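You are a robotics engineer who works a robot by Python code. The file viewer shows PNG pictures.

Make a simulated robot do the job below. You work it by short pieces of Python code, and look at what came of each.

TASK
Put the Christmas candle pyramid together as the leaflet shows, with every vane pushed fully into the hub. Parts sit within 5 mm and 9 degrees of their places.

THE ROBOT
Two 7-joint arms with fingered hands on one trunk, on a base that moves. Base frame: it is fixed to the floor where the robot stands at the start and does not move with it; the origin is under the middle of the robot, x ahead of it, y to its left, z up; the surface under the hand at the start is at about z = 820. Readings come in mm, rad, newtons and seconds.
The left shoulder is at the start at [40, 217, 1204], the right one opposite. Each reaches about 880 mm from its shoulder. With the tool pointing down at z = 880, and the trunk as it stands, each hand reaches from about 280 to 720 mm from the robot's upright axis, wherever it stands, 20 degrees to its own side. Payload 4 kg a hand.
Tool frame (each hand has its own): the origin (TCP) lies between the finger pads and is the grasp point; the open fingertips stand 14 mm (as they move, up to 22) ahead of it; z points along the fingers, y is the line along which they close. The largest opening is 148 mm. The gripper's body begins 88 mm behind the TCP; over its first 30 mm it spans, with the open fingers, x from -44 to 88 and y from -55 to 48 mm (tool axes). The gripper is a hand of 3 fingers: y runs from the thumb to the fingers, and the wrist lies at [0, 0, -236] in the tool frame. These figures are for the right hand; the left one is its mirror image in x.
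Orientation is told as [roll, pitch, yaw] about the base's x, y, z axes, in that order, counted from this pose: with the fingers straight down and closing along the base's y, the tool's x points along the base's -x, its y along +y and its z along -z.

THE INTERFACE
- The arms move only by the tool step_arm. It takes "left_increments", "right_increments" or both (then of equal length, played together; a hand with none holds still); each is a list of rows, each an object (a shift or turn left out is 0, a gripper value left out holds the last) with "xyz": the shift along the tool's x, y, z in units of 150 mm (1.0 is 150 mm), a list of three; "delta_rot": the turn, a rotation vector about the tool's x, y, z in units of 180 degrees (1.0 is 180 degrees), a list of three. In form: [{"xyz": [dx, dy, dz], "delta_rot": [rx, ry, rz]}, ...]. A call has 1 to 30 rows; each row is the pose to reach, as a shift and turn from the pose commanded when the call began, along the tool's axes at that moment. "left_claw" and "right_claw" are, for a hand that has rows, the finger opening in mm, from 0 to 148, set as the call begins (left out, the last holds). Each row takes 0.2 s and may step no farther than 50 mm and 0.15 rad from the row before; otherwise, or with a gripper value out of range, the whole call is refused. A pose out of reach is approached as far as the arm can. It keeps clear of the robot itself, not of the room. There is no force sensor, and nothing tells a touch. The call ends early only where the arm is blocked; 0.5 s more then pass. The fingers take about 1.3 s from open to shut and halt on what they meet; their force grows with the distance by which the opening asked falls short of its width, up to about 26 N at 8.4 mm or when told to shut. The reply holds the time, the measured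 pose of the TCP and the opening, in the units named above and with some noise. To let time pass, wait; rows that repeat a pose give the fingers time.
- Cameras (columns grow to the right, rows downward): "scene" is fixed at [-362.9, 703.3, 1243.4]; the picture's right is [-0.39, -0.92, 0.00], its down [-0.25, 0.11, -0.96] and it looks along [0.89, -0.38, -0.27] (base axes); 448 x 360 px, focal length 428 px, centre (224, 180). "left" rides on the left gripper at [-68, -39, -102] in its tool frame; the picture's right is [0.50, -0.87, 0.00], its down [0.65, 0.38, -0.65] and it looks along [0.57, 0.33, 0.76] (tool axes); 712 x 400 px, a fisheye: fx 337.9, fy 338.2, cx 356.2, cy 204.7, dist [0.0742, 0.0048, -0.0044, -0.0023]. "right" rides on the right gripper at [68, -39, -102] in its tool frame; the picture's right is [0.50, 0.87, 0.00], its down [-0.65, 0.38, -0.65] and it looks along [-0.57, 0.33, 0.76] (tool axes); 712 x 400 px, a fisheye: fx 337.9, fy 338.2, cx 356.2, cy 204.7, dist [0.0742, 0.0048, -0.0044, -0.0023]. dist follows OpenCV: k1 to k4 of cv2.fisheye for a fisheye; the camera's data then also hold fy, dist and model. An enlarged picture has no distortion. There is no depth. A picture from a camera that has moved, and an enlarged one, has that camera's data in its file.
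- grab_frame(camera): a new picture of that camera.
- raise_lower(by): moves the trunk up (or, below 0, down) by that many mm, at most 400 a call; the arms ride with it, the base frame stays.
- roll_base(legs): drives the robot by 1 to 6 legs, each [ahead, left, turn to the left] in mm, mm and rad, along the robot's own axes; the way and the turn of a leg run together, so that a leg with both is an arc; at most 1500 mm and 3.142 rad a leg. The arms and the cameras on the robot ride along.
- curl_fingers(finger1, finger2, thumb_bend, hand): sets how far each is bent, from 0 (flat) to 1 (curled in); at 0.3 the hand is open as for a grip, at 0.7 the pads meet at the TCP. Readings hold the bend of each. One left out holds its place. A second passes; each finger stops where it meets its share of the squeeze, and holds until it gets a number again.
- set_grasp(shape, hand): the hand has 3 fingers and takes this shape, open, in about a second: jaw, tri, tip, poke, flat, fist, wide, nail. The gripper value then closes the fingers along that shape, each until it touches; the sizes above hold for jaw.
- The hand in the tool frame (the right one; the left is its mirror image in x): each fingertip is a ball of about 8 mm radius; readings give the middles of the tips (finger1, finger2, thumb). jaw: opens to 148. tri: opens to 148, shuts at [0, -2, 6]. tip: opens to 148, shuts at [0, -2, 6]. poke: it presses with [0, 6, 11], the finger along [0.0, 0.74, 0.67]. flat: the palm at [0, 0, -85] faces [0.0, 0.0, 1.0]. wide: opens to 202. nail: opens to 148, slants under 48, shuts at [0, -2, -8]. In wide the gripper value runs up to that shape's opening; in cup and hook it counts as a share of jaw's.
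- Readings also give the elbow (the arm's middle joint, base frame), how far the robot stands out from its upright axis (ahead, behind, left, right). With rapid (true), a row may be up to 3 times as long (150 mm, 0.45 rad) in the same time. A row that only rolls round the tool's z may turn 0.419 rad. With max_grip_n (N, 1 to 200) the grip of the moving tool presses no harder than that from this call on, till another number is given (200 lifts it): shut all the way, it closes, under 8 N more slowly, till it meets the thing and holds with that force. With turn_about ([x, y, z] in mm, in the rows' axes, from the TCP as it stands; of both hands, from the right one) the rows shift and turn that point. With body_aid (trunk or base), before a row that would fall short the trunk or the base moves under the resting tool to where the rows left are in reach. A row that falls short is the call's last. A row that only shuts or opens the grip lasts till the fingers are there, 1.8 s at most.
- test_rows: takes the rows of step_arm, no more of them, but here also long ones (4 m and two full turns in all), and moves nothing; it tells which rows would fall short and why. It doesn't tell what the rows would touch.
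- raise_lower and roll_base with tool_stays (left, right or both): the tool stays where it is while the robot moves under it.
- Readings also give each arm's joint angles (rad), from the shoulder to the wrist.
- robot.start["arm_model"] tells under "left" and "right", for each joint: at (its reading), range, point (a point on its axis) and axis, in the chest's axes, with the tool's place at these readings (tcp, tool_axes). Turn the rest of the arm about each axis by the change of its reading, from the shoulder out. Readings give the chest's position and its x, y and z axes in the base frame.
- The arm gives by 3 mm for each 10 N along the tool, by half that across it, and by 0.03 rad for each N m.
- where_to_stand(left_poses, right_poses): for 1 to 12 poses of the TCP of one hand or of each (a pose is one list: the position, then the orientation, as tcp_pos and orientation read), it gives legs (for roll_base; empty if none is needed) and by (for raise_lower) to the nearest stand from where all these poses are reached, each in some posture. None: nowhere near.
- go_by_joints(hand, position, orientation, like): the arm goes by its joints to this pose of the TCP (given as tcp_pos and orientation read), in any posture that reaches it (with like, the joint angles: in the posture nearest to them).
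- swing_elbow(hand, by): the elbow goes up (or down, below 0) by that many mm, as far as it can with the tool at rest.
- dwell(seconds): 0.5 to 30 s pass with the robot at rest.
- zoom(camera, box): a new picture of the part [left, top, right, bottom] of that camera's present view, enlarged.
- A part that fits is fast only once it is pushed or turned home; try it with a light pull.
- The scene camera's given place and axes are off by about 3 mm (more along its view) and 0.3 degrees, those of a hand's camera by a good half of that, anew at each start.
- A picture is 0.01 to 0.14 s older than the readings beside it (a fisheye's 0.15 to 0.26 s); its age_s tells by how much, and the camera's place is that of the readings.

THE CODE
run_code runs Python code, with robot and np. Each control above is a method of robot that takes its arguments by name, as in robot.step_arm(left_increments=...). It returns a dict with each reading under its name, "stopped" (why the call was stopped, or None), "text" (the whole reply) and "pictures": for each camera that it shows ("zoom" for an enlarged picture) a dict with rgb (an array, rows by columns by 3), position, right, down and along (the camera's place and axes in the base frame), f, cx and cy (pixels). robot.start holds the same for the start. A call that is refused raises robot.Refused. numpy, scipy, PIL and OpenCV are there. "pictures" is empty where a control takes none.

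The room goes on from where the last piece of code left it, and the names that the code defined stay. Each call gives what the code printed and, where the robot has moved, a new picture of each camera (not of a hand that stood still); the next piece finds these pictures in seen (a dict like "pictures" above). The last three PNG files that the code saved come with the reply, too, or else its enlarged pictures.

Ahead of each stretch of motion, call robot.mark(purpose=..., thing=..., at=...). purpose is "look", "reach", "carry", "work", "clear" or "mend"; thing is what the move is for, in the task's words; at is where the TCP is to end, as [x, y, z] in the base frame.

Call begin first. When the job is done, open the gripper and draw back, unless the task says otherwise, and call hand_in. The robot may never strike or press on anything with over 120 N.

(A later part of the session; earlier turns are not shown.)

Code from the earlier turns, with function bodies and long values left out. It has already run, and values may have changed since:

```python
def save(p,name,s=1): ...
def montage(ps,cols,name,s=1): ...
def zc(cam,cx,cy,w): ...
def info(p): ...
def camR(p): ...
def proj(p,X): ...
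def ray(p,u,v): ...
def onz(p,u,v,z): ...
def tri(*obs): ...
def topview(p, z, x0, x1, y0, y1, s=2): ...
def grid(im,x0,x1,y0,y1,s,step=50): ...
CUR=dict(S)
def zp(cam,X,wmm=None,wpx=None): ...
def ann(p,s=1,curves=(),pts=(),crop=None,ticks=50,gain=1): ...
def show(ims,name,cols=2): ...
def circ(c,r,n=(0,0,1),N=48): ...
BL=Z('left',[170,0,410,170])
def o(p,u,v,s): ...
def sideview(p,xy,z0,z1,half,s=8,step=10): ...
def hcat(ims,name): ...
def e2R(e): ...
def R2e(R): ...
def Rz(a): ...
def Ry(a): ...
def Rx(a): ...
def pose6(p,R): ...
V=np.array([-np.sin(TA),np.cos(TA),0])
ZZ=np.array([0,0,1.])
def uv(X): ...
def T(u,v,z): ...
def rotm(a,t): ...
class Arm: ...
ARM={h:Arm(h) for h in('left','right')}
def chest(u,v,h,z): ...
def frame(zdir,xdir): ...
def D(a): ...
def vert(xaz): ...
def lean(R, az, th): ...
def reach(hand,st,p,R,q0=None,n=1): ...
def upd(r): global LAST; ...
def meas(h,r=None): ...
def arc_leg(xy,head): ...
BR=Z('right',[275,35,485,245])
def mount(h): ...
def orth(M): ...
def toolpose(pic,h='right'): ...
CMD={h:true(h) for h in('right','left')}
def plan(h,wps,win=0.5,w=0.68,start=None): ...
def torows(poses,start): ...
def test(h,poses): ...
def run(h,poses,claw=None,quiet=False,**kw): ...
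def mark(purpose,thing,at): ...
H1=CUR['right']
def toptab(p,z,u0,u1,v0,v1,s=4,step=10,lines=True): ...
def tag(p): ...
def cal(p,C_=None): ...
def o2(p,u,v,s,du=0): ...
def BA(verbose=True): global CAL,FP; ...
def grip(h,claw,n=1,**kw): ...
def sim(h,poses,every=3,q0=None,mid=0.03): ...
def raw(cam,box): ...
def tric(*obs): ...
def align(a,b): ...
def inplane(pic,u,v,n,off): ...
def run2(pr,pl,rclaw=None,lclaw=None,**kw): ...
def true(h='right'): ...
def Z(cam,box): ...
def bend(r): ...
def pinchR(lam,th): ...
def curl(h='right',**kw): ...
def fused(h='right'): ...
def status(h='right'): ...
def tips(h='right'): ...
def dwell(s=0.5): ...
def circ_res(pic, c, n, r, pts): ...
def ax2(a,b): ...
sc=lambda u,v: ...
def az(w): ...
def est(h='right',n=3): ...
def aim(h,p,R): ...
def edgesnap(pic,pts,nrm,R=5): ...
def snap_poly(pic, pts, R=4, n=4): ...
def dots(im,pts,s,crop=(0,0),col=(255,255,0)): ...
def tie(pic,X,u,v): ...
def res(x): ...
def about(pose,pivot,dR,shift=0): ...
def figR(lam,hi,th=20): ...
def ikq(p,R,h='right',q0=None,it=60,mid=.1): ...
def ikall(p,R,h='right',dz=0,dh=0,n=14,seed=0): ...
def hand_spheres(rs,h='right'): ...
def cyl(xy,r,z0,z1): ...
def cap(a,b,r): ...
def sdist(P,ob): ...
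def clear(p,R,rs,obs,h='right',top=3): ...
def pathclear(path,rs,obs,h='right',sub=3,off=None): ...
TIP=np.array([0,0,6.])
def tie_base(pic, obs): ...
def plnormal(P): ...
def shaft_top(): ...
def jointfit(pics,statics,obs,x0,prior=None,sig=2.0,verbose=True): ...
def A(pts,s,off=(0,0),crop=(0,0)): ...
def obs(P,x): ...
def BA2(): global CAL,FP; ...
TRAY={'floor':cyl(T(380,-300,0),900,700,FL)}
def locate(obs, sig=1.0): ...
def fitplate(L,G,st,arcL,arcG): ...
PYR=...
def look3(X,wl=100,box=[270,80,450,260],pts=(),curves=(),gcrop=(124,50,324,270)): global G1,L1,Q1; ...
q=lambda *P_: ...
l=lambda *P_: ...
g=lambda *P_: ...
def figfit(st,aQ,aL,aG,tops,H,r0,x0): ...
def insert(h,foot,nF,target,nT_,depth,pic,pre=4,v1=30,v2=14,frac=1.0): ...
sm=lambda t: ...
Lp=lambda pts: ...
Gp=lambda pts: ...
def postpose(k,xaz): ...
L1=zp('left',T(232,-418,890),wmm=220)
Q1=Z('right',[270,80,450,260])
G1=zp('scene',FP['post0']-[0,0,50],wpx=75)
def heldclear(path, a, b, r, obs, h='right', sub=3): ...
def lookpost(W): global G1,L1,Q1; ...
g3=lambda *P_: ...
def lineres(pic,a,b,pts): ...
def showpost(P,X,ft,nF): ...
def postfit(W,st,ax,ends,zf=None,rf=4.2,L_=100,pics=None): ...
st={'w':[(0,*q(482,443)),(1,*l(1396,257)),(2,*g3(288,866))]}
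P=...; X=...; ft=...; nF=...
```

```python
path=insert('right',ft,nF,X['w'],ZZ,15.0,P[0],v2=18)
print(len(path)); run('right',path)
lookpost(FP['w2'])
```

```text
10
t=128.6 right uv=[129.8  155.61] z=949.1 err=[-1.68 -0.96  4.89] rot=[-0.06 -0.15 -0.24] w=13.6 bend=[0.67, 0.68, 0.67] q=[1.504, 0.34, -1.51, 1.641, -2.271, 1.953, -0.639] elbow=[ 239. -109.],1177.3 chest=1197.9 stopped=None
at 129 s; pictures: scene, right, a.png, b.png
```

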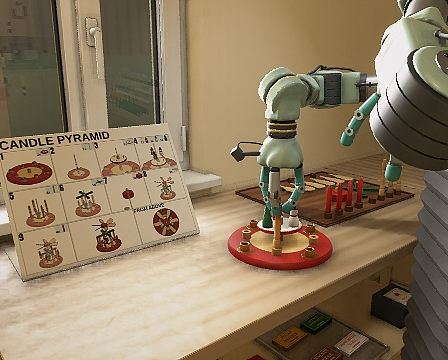

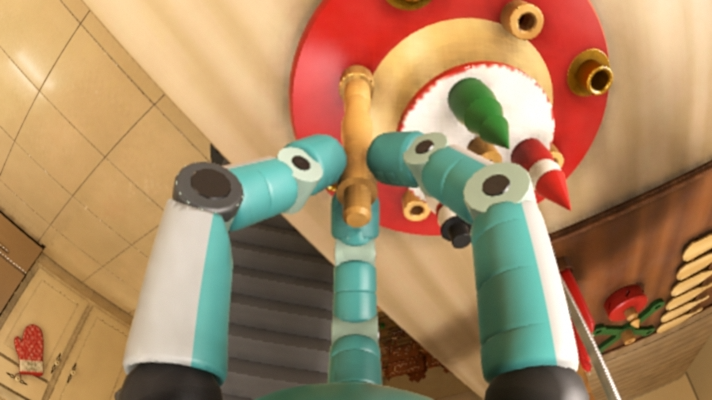

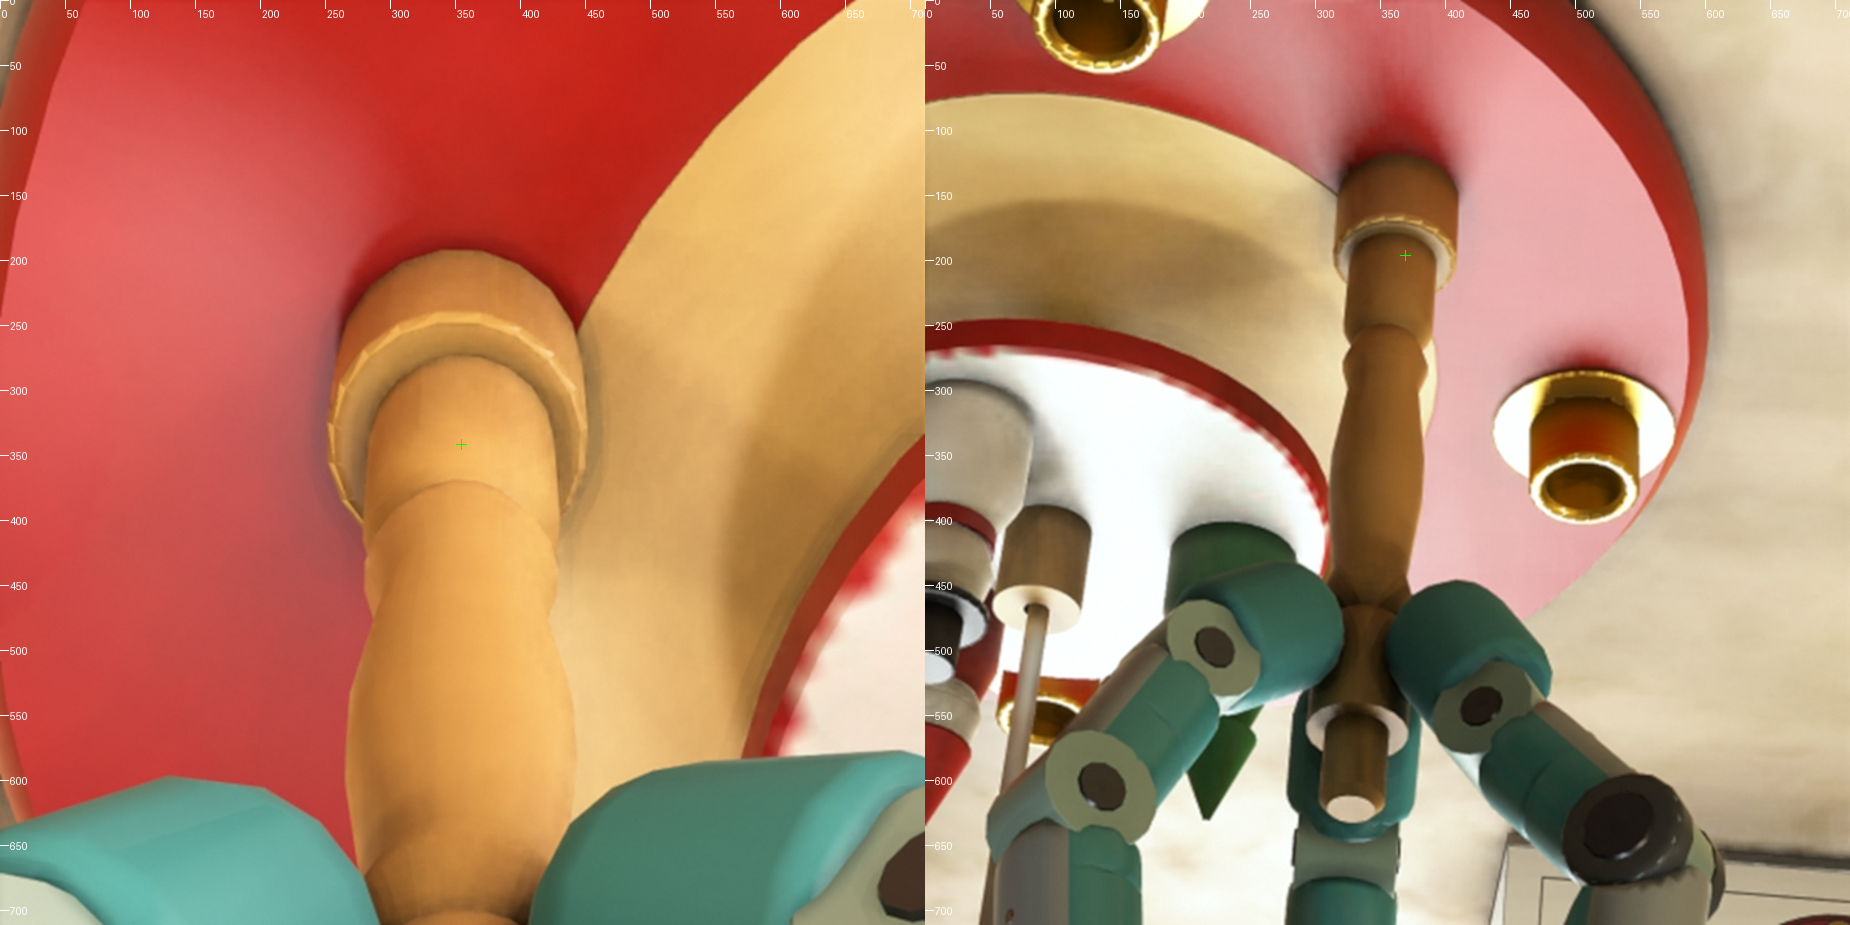

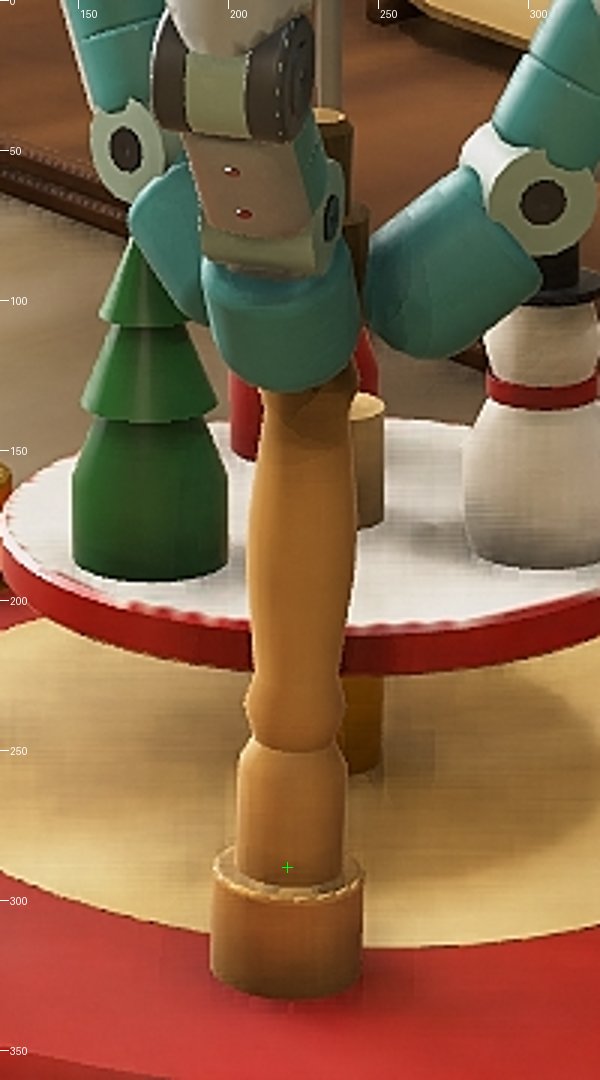

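```python
def addpost(k): 
    W=FP['w%d'%k]; PYR['post%d'%k]=cyl(W,8,853,955); PYR['ten%d'%k]=cyl(W,5.3,955,969)
def release(thing,up=45,claw=32,back=2.5):
    p,R=CMD['right']
    path=plan('right',[(p+[0,0,back],R,back/.3),(p+[0,0,18],R,80),(p+[0,0,up],R,150)],win=.3)
    mark('clear',thing,path[-1][0]); run('right',path,claw=claw,quiet=True)
def lookpick(k):
    global Q1,G1
    Q1=Z('right',[270,80,450,260]); X=FP['post%d'%k]
    pt,Rt=fused(); tc=pt+Rt@TIP; print('tips centre - post',(tc-X).round(1))
    show([ann(cal(Q1),1,pts=[X,tc],curves=[circ(X-[0,0,14],8)])],'a.png')
addpost(2); ERR=np.array([-1.9,-1.0,.7])
pg,Rg=postpose(1,360)
release('first post')
w=[(T(100,110,1012),vert(384),200),(T(125,10,1015),vert(372),240),(T(226,-190,1012),Rg,240),(T(235,-350,1003),Rg,240),(pg+[0,0,50],Rg,200),(pg+[0,0,20],Rg,110),(pg,Rg,60)]
path=plan('right',w,win=.45); pc=pathclear(path,24,PYR); pc2=pathclear(path,24,TRAY); print(len(path),pc[:3],pc2[:3])
r=test('right',path)
assert 'every row' in r['text'] and pc[0][0]>8 and pc2[0][0]>5
mark('reach','second post',pg); run('right',path); lookpick(1)
G2=zp('scene',FP['w2']+[0,0,50],wpx=100); ann(cal(G2),2.5,curves=[np.array([FP['w2'],FP['w2']+[0,0,115]])]).save('b.png')
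```

```text
19 [(15.8, 'ten2', 'f1t', 0), (22.1, 'shaft', 'f1m', 2), (26.0, 'post2', 'f1t', 0)] [(7.0, 'post1', 'f2t', 16), (22.7, 'post2', 'f2d', 16), (63.2, 'post3', 'f2m', 18)]
19 rows: every row is in reach
right fingertips at the last pose, as now bent (base frame): [[641.0, -257.0, 932.0], [601.0, -267.0, 932.0], [612.0, -227.0, 933.0]]
t=136.0 right uv=[ 233.58 -394.97] z=937.2 err=[-0.83 -0.96 -0.13] rot=[ 0.27  0.01 -0.1 ] w=32.4 bend=[0.61, 0.62, 0.61] q=[1.513, 2.021, -1.653, 2.311, -2.178, 1.745, -1.023] elbow=[  76. -629.],1210.2 chest=1203.7 stopped=None
tips centre - post [  1.1   0.1 -24.6]
at 136 s; pictures: scene, right, a.png, b.png
```

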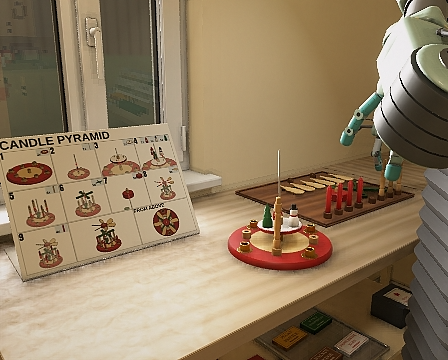

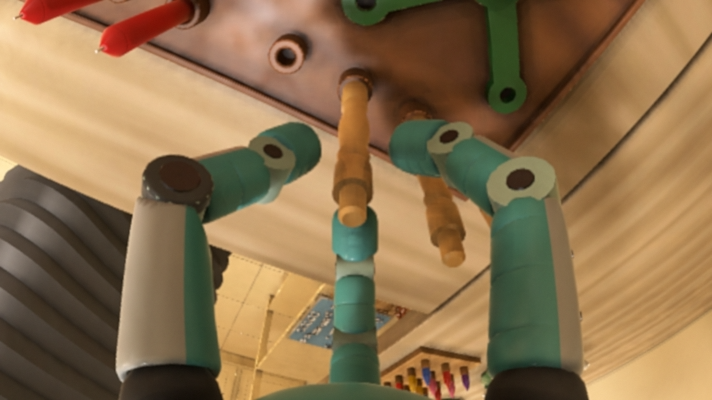

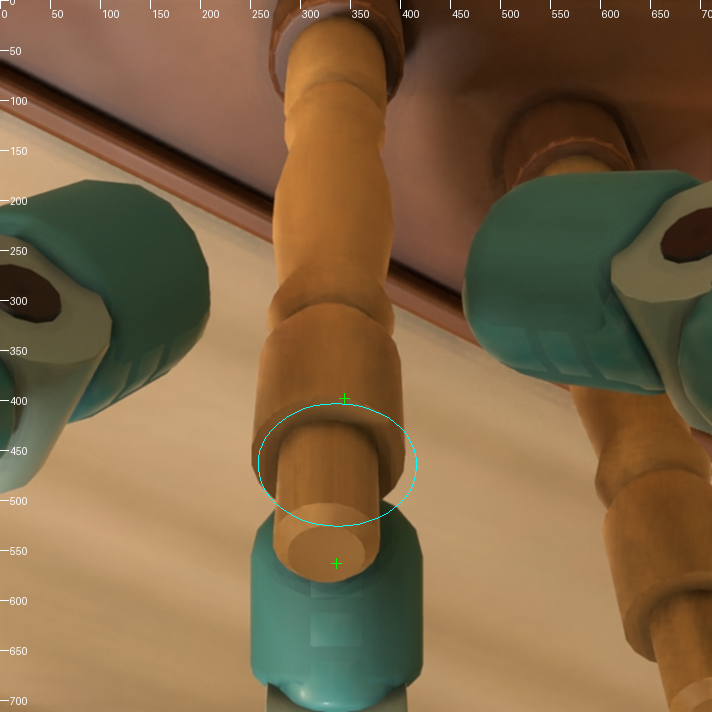

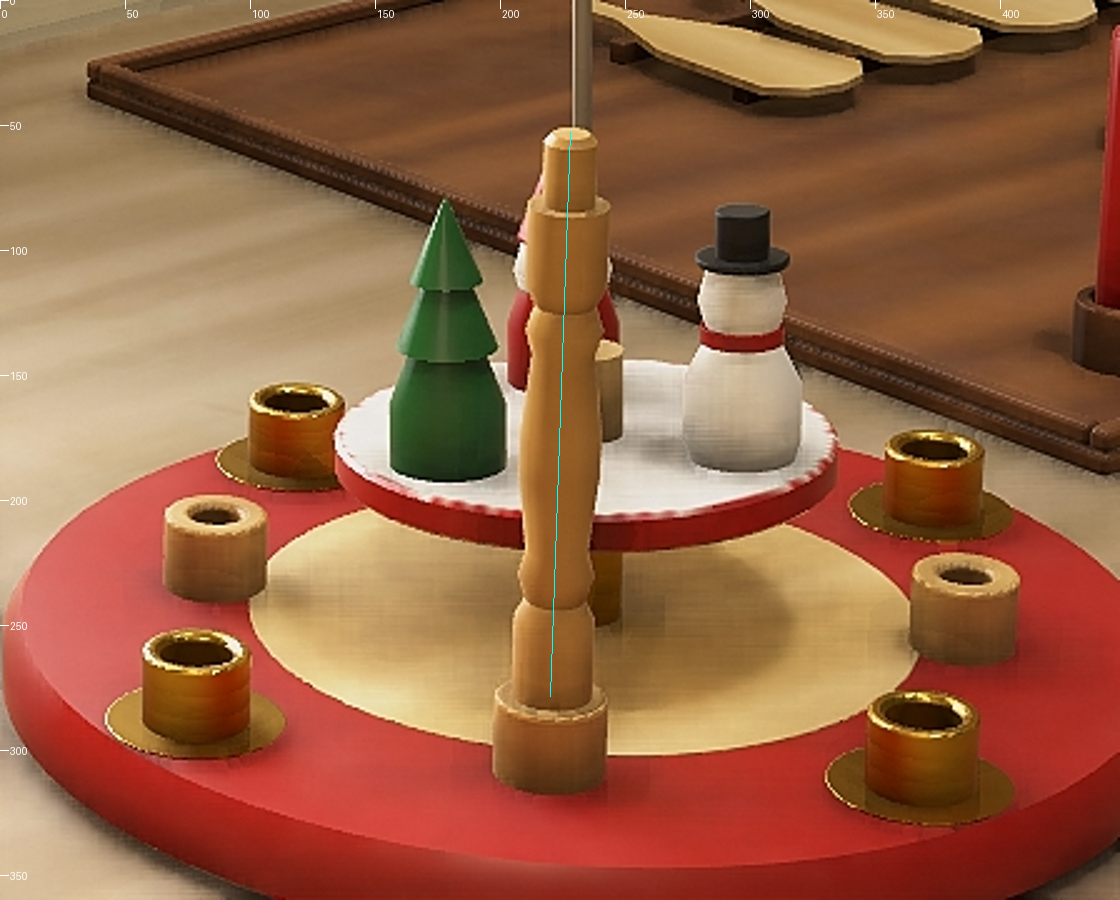

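```python
grip('right',0); TRAY.pop('post1',None); ERP=np.array([-1.0,-0.7,2.0])
p,R=CMD['right']; ph=FP['w1']+[0,0,109.5+12]-ERP; Rh=vert(335)
w=[(p+[0,0,14],R,70),(p+[0,0,45],R,170),(T(268,-330,1030),R,230),(T(280,-150,1035),R,240),(T(282,60,1022),vert(345),240),(T(258,138,1005),Rh,220),(ph+[0,0,14],Rh,150),(ph,Rh,60)]
path=plan('right',w,win=.5); print(len(path))
pc=pathclear(path,16,PYR); hc=heldclear(path,(0,0,0),(0,0,102),8,{**PYR,**{k:v for k,v in TRAY.items() if k not in('pcup1','floor')}}); print(pc,hc)
r=test('right',path)
assert 'every row' in r['text'] and pc[0][0]>10 and hc[0][0]>8
mark('carry','second post',ph-[0,0,25])
run('right',path); lookpost(FP['w1'])
```

```text
t=137.3 right uv=[ 233.59 -394.98] z=937.0 err=[-0.81 -0.97 -0.26] rot=[ 0.25  0.08 -0.11] w=10.7 bend=[0.67, 0.67, 0.67] q=[1.513, 2.021, -1.653, 2.311, -2.178, 1.745, -1.021] elbow=[  76. -629.],1210.2 chest=1203.7 stopped=None
19
[(16.1, 'shaft', 'f2m', 14), (40.3, 'treetip', 'f2t', 18), (48.6, 'tree2', 'f2t', 18), (59.9, 'tree', 'f2t', 18), (62.6, 'santa', 'f1t', 18)] [(11.1, 'w1', 18), (24.7, 'cand3', 6), (26.5, 'pcup2', 0), (27.0, 'pcup0', 0), (28.8, 'cand2', 7)]
19 rows: every row is in reach
right fingertips at the last pose, as now bent (base frame): [[500.0, 269.0, 969.0], [477.0, 273.0, 969.0], [493.0, 290.0, 969.0]]
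t=142.2 right uv=[239.73 148.09] z=974.6 err=[-1.52 -1.23  1.59] rot=[ 0.14  0.   -0.16] w=10.8 bend=[0.67, 0.67, 0.67] q=[1.445, 0.412, -1.309, 1.388, -2.494, 2.18, -0.159] elbow=[ 252. -133.],1169.0 chest=1201.7 stopped=None
at 142 s; pictures: scene, right, a.png, b.png
```

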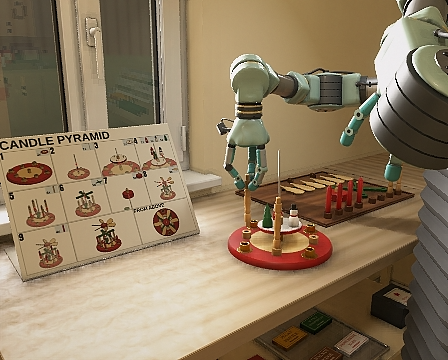

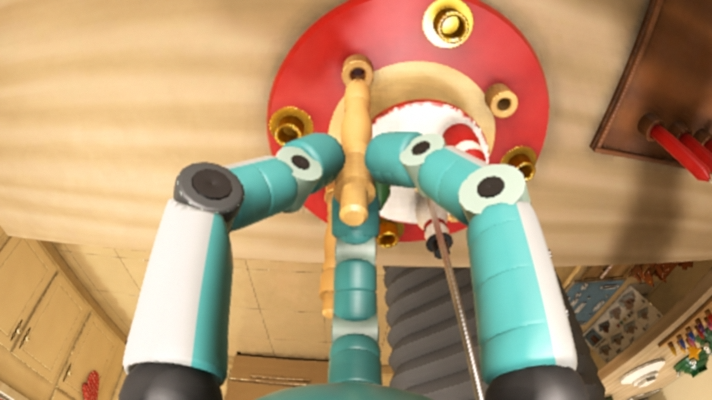

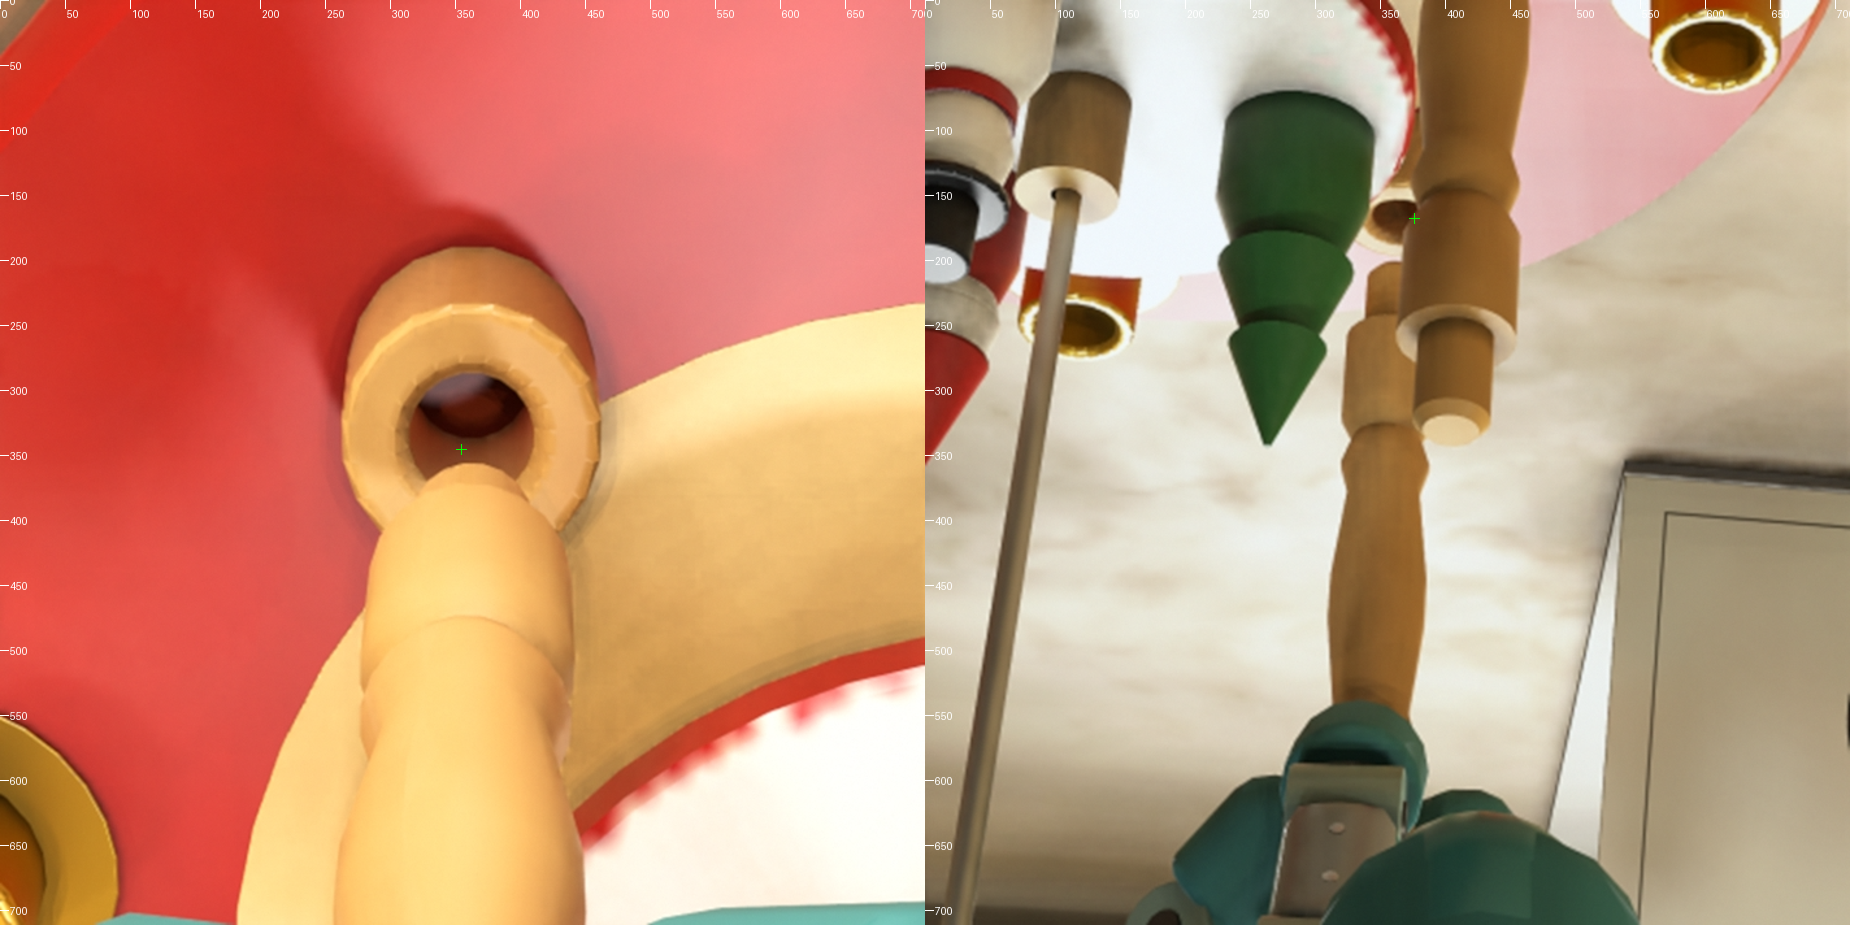

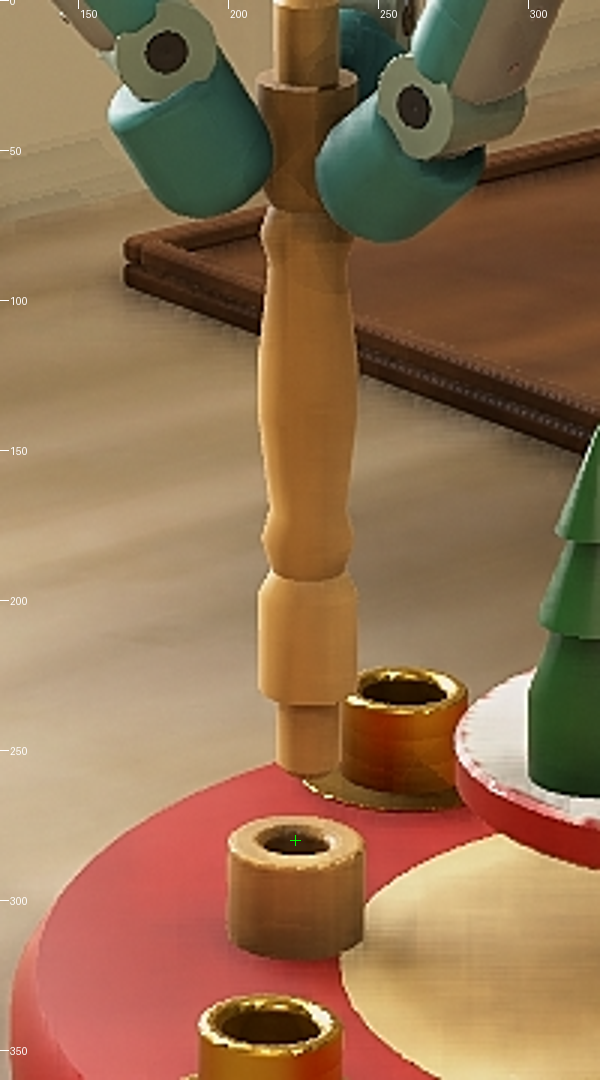

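```python
st={'w':[(0,*q(471,432)),(1,*l(1400,219)),(2,*g3(296,840))]}
P,X,ft,nF=postfit(FP['w1'],st,[(0,q((468.5,570),(468,660),(460,900))),(1,l((1394.5,295),(1385,465),(1377,600))),(2,g3((308.5,740),(307.5,650),(308,400),(307.5,100)))],[(2,g3(308,776)),(1,l(1396,261)),(0,q(471,463))])
d=ft-X['w']
if np.linalg.norm(d[:2])<4 and 10<d[2]<17:
    path=insert('right',ft,nF,X['w'],ZZ,14.5,P[0],v2=18); print(pathclear(path,16,PYR)[:2])
    run('right',path); lookpost(FP['w1'])
```

```text
rms 0.81 max 2.0 shifts [ 0.12 -0.74  0.28  0.06  0.81 -0.42 -0.18 -0.07  0.14]
lat [-1.93 -0.68] gap 13.4 tilt [0.21 0.82] len 102.5 W err [ 1.44 -1.12 -0.55]
[(20.8, 'shaft', 'body', 7), (22.9, 'treetip', 'f2d', 8)]
t=144.4 right uv=[241.48 147.75] z=948.1 err=[-1.28 -0.25  2.94] rot=[ 0.   -0.14 -0.09] w=11.8 bend=[0.67, 0.67, 0.66] q=[1.414, 0.426, -1.34, 1.403, -2.468, 2.093, -0.106] elbow=[ 251. -134.],1154.4 chest=1201.0 stopped=None
at 144 s; pictures: scene, right, a.png, b.png
```

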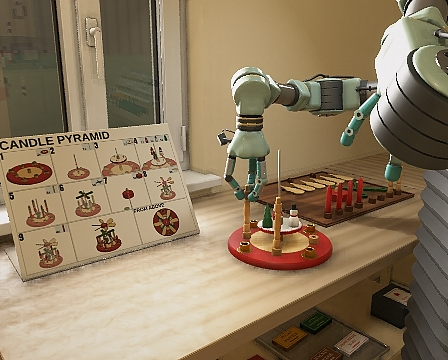

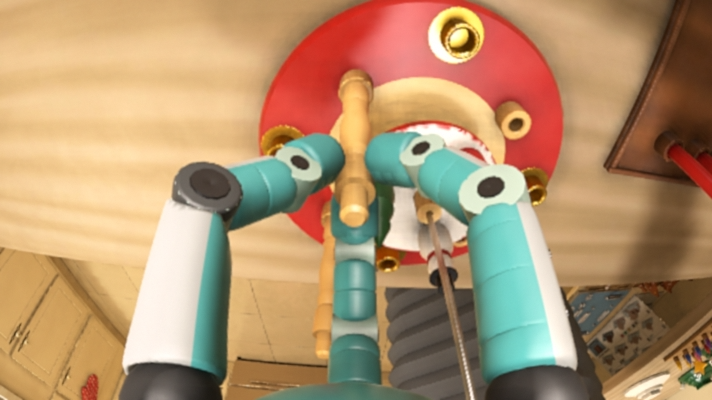

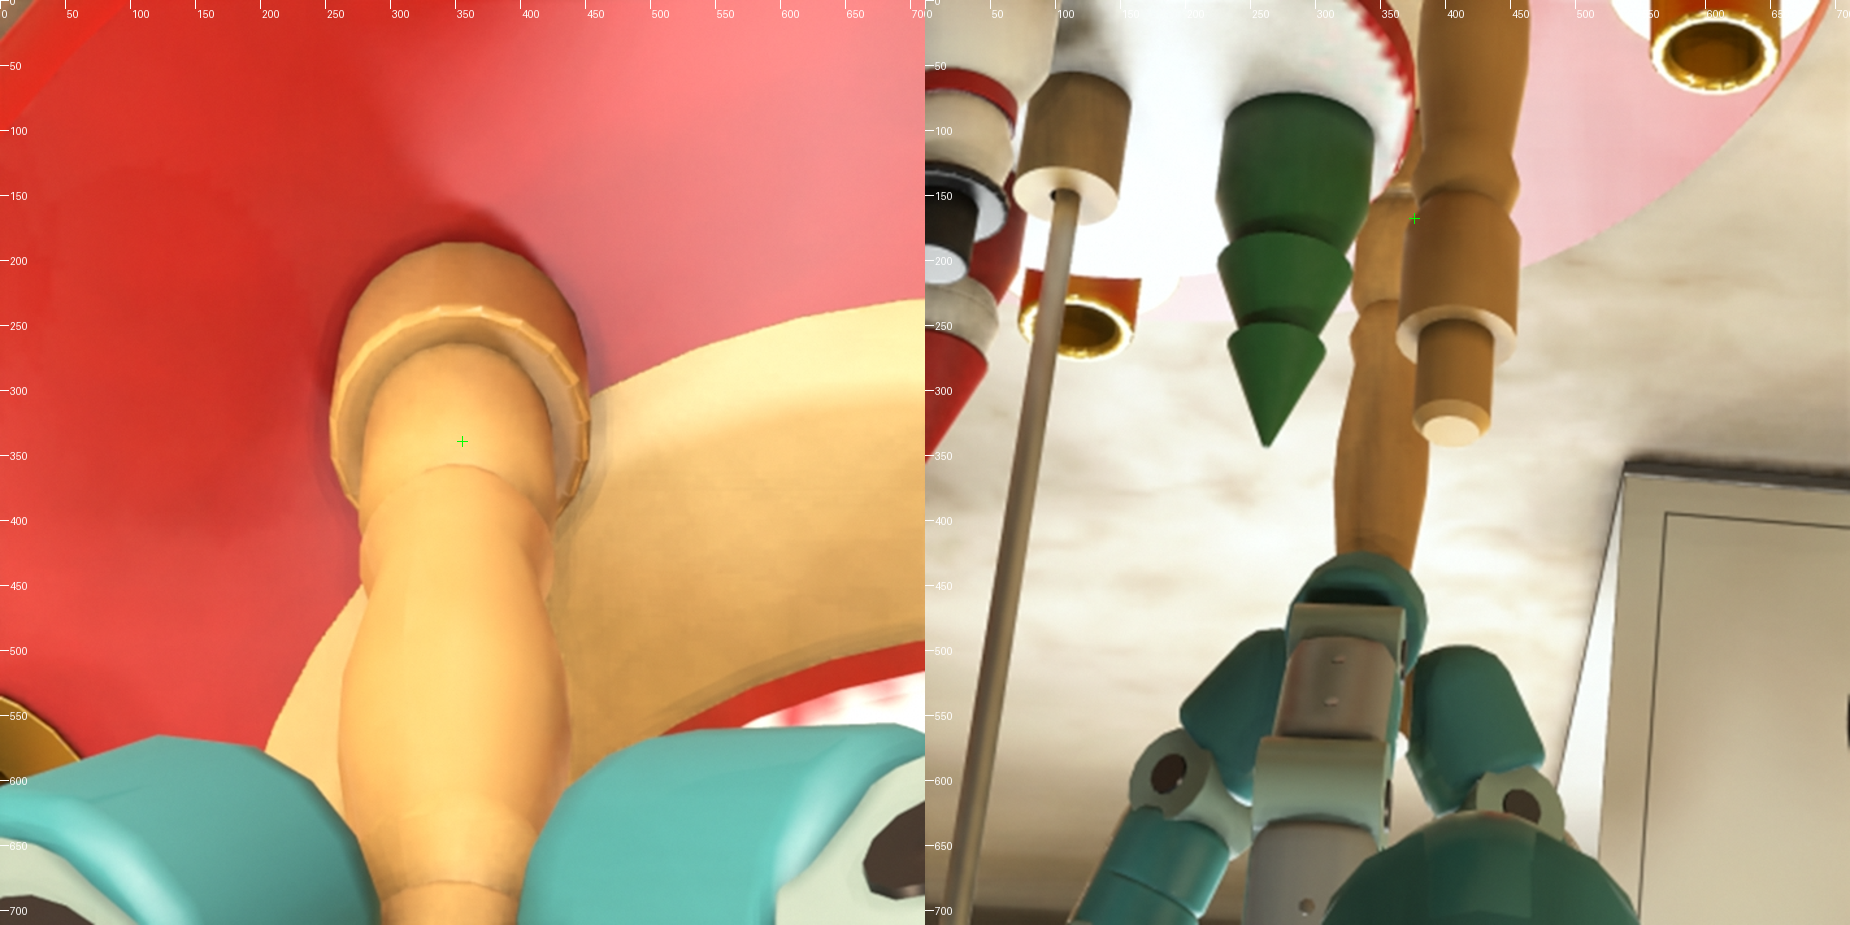

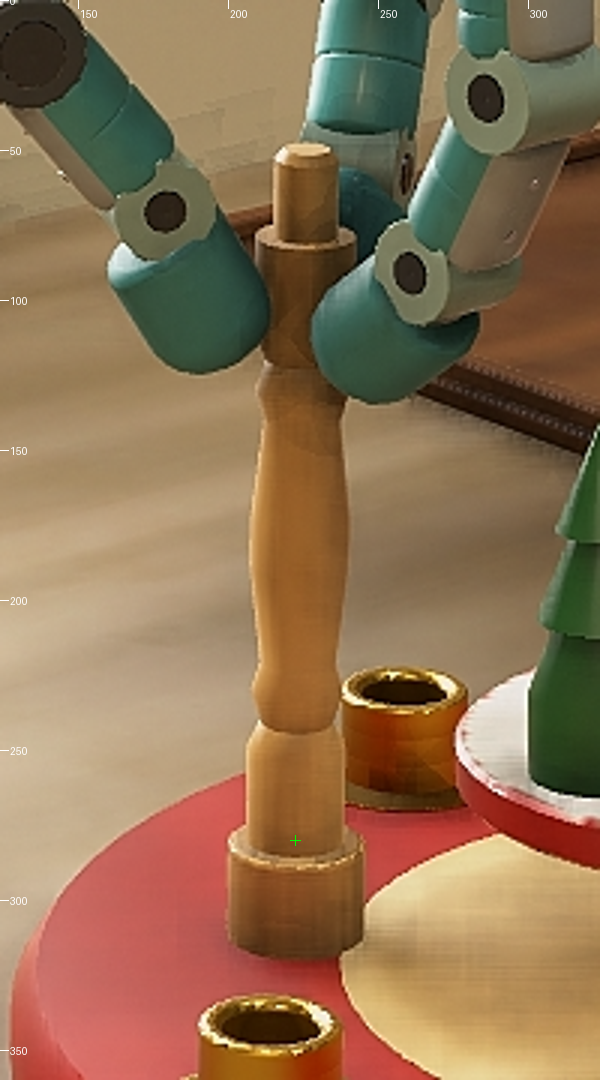

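```python
addpost(1); ERR=np.array([-1.1,-1.0,.3]); print(ARM['right'].rg)
pg,Rg=postpose(2,250)
p,R=CMD['right']; stt=(p+[0,0,45],R)
w=[(T(275,90,1012),vert(325),200),(T(270,-190,1012),vert(280),240),(T(240,-395,1003),Rg,240),(pg+[0,0,50],Rg,200),(pg+[0,0,20],Rg,110),(pg,Rg,60)]
path=plan('right',w,win=.45,start=stt); print(len(path))
qq=sim('right',[stt]+path,3); test('right',[stt]+path)
pg3,Rg3=postpose(3,320)
for xa in (250,300,340): print(xa,ikall(pg3,vert(xa)))
```

```text
[[-1.15  2.97]
 [-0.4   2.57]
 [-2.57  2.57]
 [ 0.03  2.51]
 [-2.86  2.86]
 [-2.86  2.86]
 [-3.    3.  ]]
19
0 [243. 148.] 990.0 [ 1.5   0.42 -1.37  1.37 -2.41  2.13 -0.14] e 0.0 elb [ 254. -131.] 1185.0 wr [241. 145.] 1226.0
3 [270.  83.] 1009.0 [ 1.55  0.6  -1.4   1.52 -2.34  2.15  0.02] e 0.0 elb [ 278. -193.] 1201.0 wr [270.  83.] 1245.0
6 [272. -52.] 1012.0 [ 1.52  0.97 -1.34  1.92 -2.3   2.18  0.42] e 0.0 elb [ 289. -326.] 1197.0 wr [272. -52.] 1248.0
9 [ 268. -191.] 1011.0 [ 1.46  1.37 -1.28  2.17 -2.23  2.15  0.68] e 0.0 elb [ 247. -465.] 1200.0 wr [ 268. -190.] 1247.0
12 [ 250. -328.] 1006.0 [ 1.4   1.81 -1.29  2.29 -2.12  2.    0.8 ] e 0.0 elb [ 143. -585.] 1220.0 wr [ 250. -328.] 1242.0
15 [ 235. -434.] 980.0 [ 1.39  2.12 -1.44  2.25 -2.07  1.8   0.71] e 0.0 elb [  43. -636.] 1236.0 wr [ 235. -434.] 1216.0
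18 [ 234. -441.] 940.0 [ 1.39  2.12 -1.59  2.24 -2.1   1.65  0.76] e 0.0 elb [  43. -637.] 1231.0 wr [ 234. -441.] 1176.0
19 [ 234. -441.] 938.0 [ 1.39  2.12 -1.6   2.24 -2.1   1.63  0.77] e 0.0 elb [  43. -637.] 1232.0 wr [ 234. -441.] 1173.0
20 rows: every row is in reach
right fingertips at the last pose, as now bent (base frame): [[620.0, -306.0, 932.0], [624.0, -284.0, 932.0], [641.0, -297.0, 933.0]]
250 [ 1.22  2.21 -1.57  2.15 -1.97  1.45  0.66] e=0.0 mg=0.36 elb=[  19. -639.],1268
300 [ 1.22  2.21 -1.57  2.15 -1.96  1.44 -0.21] e=0.0 mg=0.36 elb=[  19. -639.],1269
340 [ 1.23  2.21 -1.58  2.15 -1.97  1.45 -0.91] e=0.0 mg=0.36 elb=[  19. -640.],1267
at 144 s; pictures: scene
```

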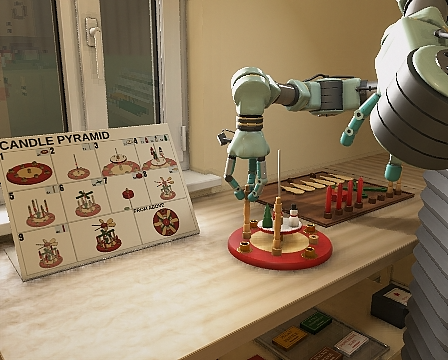

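```python
true('left'); true('right')
E=[T(76,-629,1210),T(43,-637,1232),T(19,-639,1268)]
cv=[circ(E[1],60,V),np.array([T(-100,-720,1232),T(300,-720,1232)]),np.array([T(0,-720,820),T(0,-720,1500)]),np.array([T(300,-720,820),T(300,-720,1500)])]
for c_ in cv: pass
cv=[c_ if len(c_)>2 else np.linspace(c_[0],c_[1],20) for c_ in cv]
show([ann(cal(CUR['left']),1.4,pts=E,curves=cv),ann(cal(CUR['right']),1.4,pts=E,curves=cv)],'a.png',cols=1)
for nm in ('H1','V1','V2','V3','BR','BL','BL2'):
    p_=globals()[nm]; print(nm, type(p_), (uv(p_['position']),p_['position'][2]) if isinstance(p_,dict) and 'position' in p_ else '')
```

```text
H1 <class 'dict'> (array([ 503.83, -294.35]), np.float64(1028.3))
V1 <class 'dict'> (array([ 503.83, -294.35]), np.float64(1028.3))
V2 <class 'dict'> (array([ 503.83, -294.35]), np.float64(1028.3))
V3 <class 'dict'> (array([ 503.83, -294.35]), np.float64(1028.3))
BR <class 'dict'> (array([ 156.23, -111.84]), np.float64(1181.2))
BL <class 'dict'> (array([202.67, -23.99]), np.float64(1185.3))
BL2 <class 'dict'> (array([-205.8 ,  146.79]), np.float64(1189.6))
at 144 s; pictures: a.png
```

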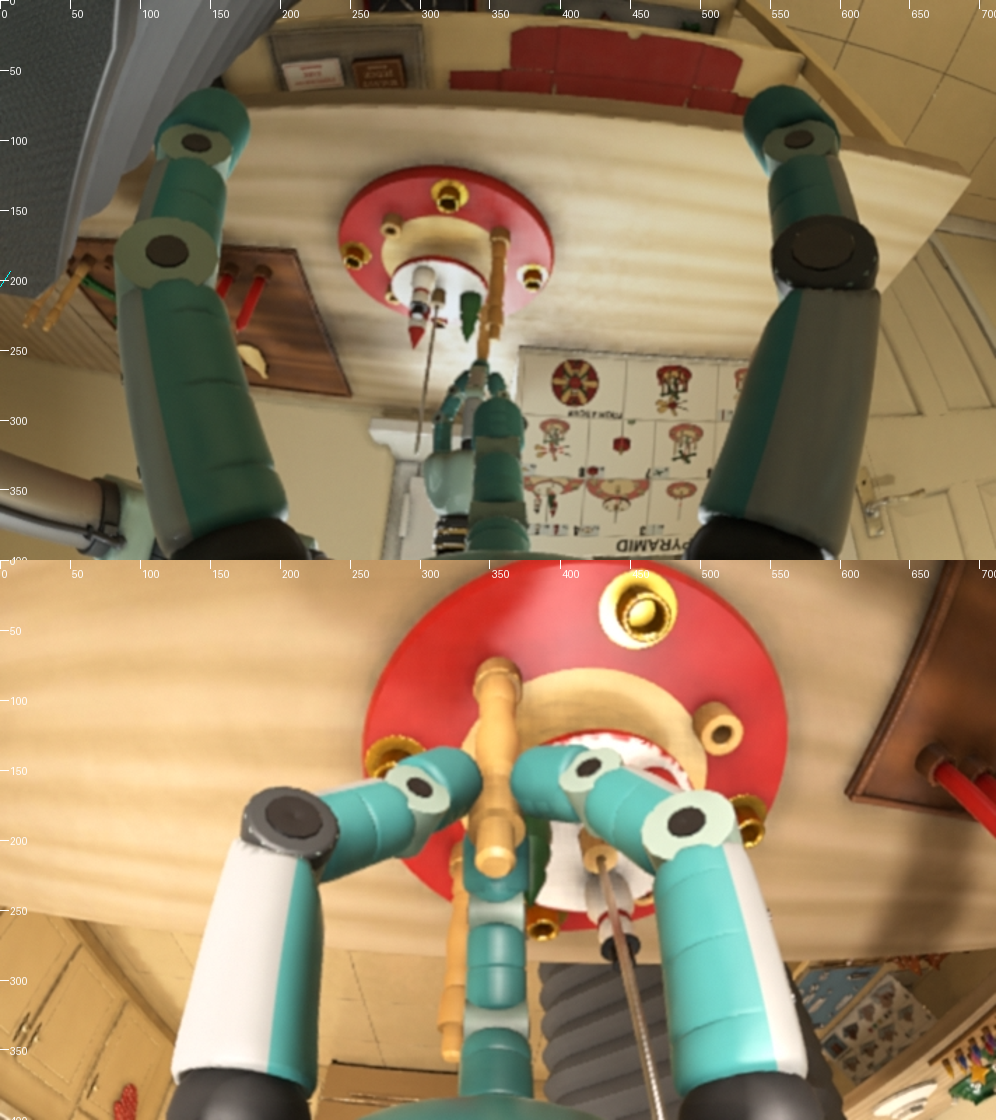

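```python
show([ann(cal(BR),1.3,pts=E,curves=cv),ann(cal(H1),1.3,pts=E,curves=cv),ann(BL,1.3,pts=E,curves=cv),ann(cal(CUR['scene']),1.5,pts=E,curves=cv)],'a.png',cols=2)
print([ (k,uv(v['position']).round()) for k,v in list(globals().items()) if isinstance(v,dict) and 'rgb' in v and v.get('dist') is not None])
print(robot.start['pictures'].keys())
```

```text
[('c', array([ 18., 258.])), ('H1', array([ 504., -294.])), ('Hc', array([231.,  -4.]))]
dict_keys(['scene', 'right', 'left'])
at 144 s; pictures: a.png
```

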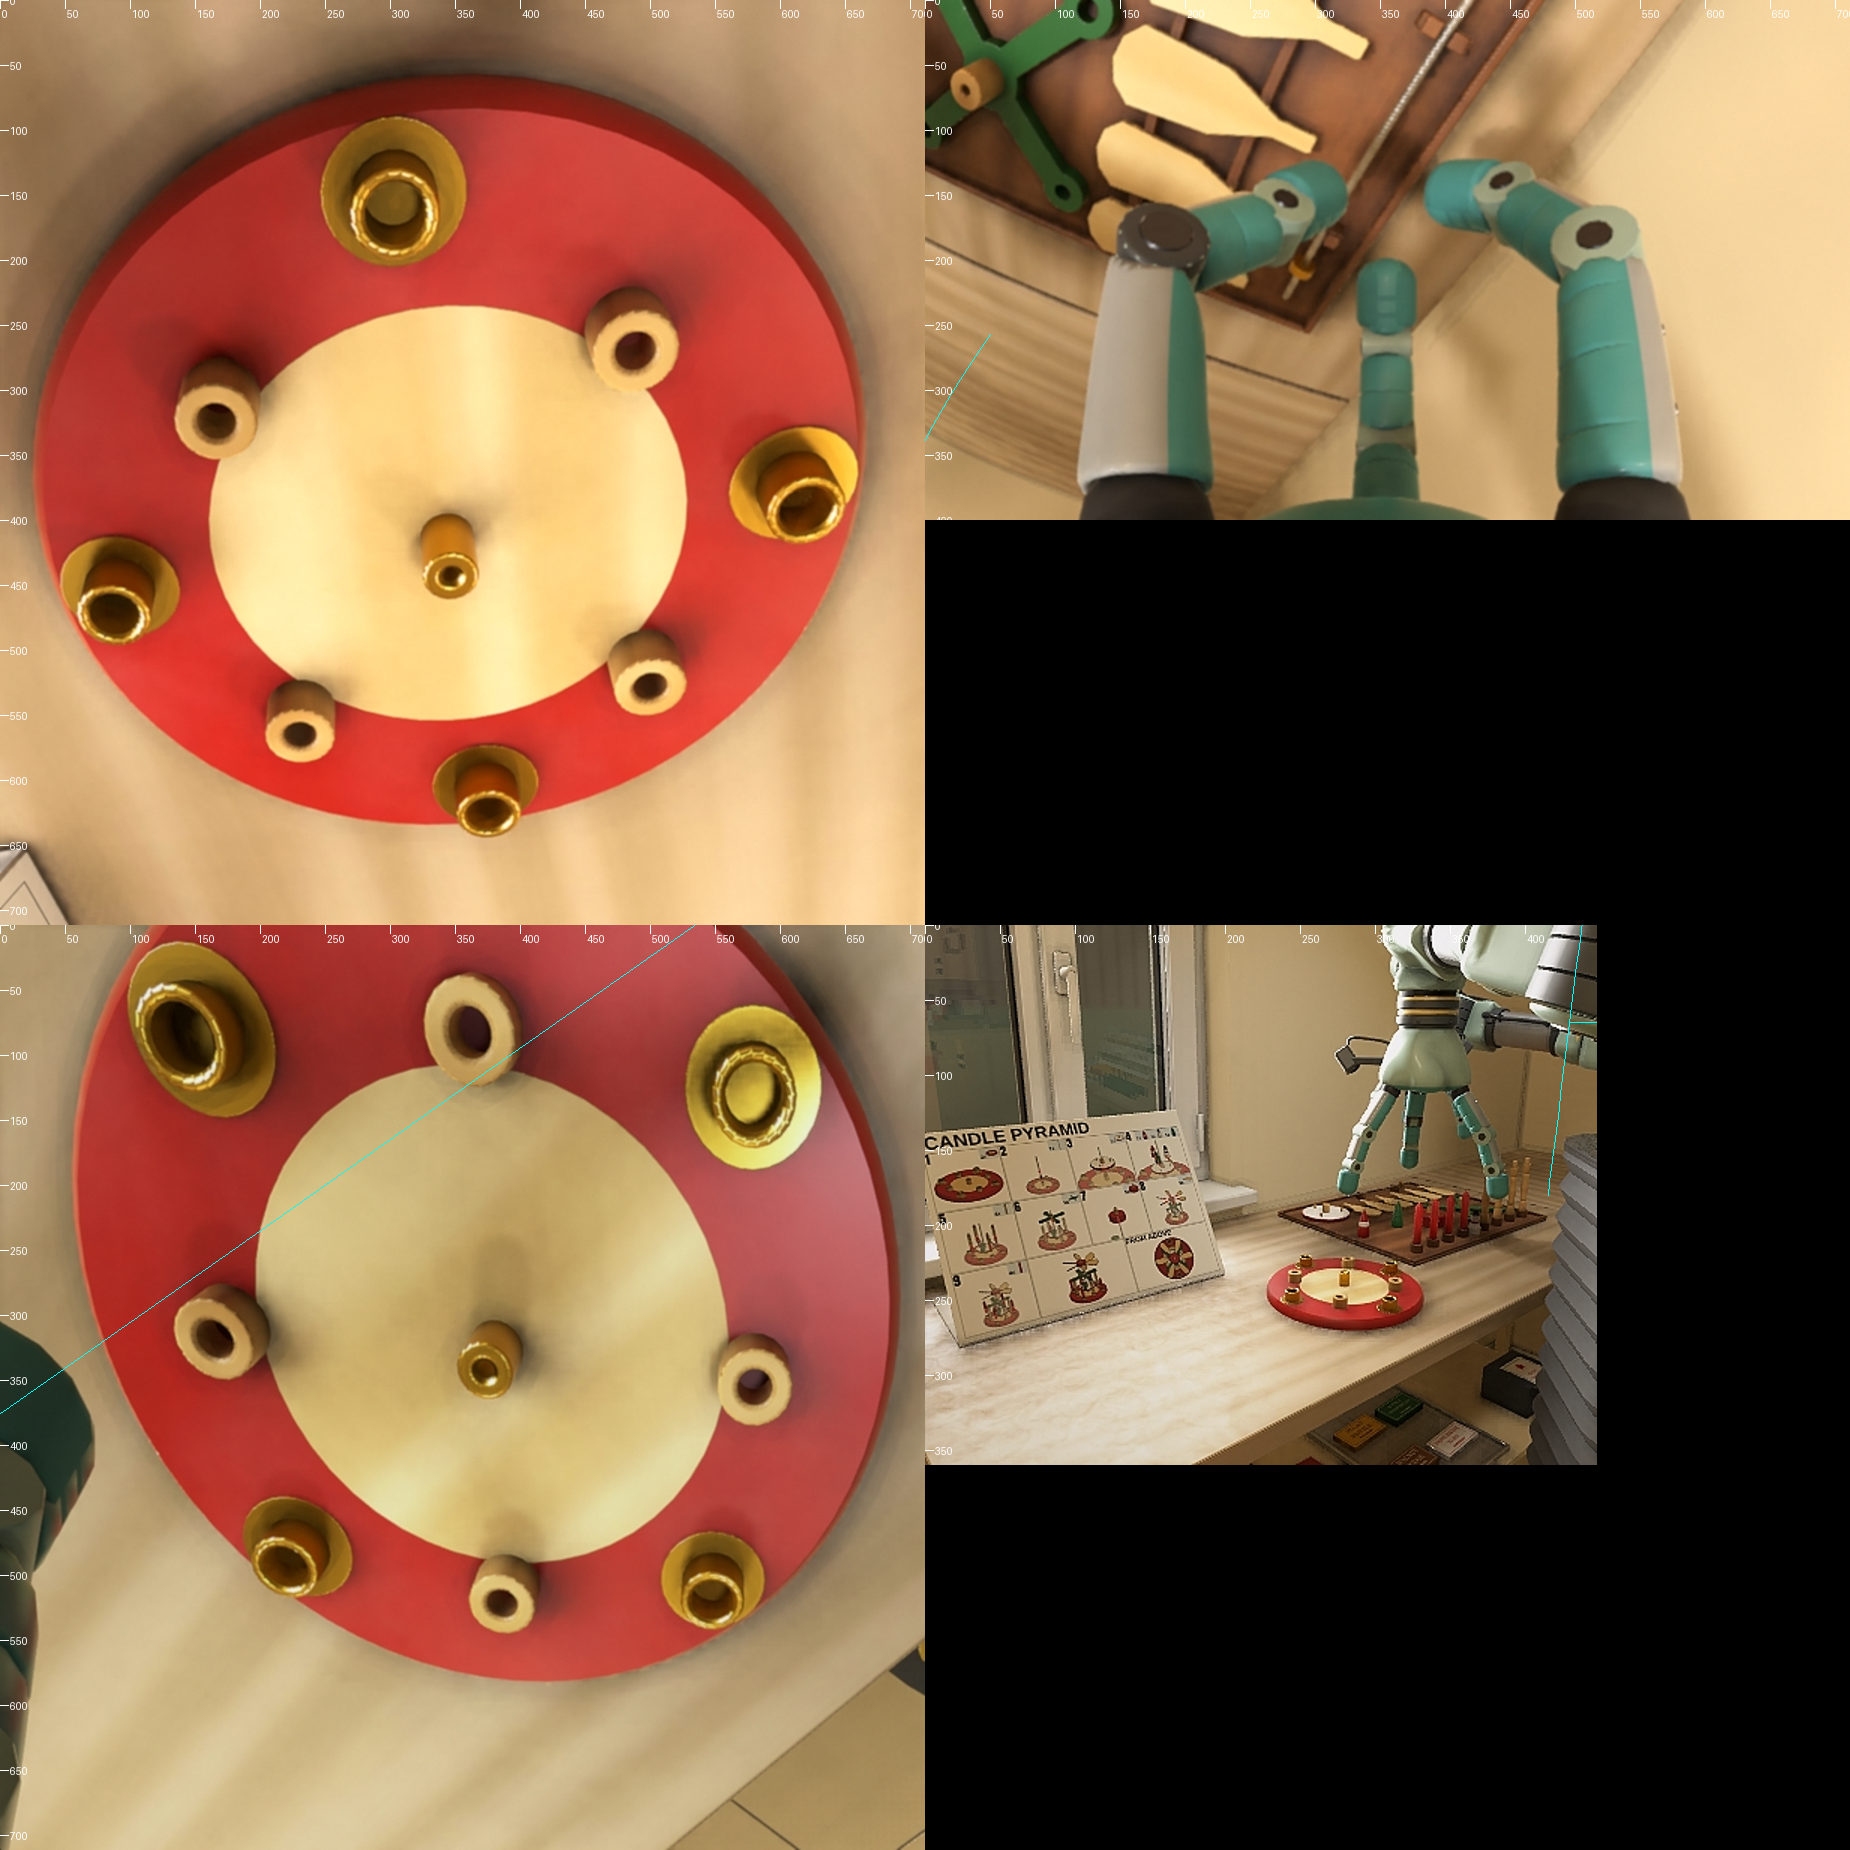

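```python
release('second post')
path=plan('right',w,win=.45); pc=pathclear(path,24,PYR); pc2=pathclear(path,24,TRAY); print(len(path),pc[:3],pc2[:3])
assert pc[0][0]>8 and pc2[0][0]>5
mark('reach','third post',pg); run('right',path); lookpick(2)
```

```text
19 [(12.5, 'shaft', 'f2m', 2), (15.5, 'ten1', 'f2t', 0), (25.7, 'post1', 'f2t', 0)] [(7.2, 'post2', 'tht', 16), (18.0, 'post3', 'f1d', 16), (71.6, 'wick3', 'f2t', 11)]
t=151.7 right uv=[ 231.32 -440.87] z=937.9 err=[-2.32 -0.73  0.22] rot=[0.24 0.26 0.05] w=31.1 bend=[0.61, 0.61, 0.61] q=[1.237, 2.136, -1.527, 2.25, -2.018, 1.506, 0.822] elbow=[  45. -634.],1257.5 chest=1199.6 stopped=None
tips centre - post [ -1.2   0.3 -24. ]
at 152 s; pictures: scene, right, a.png
```

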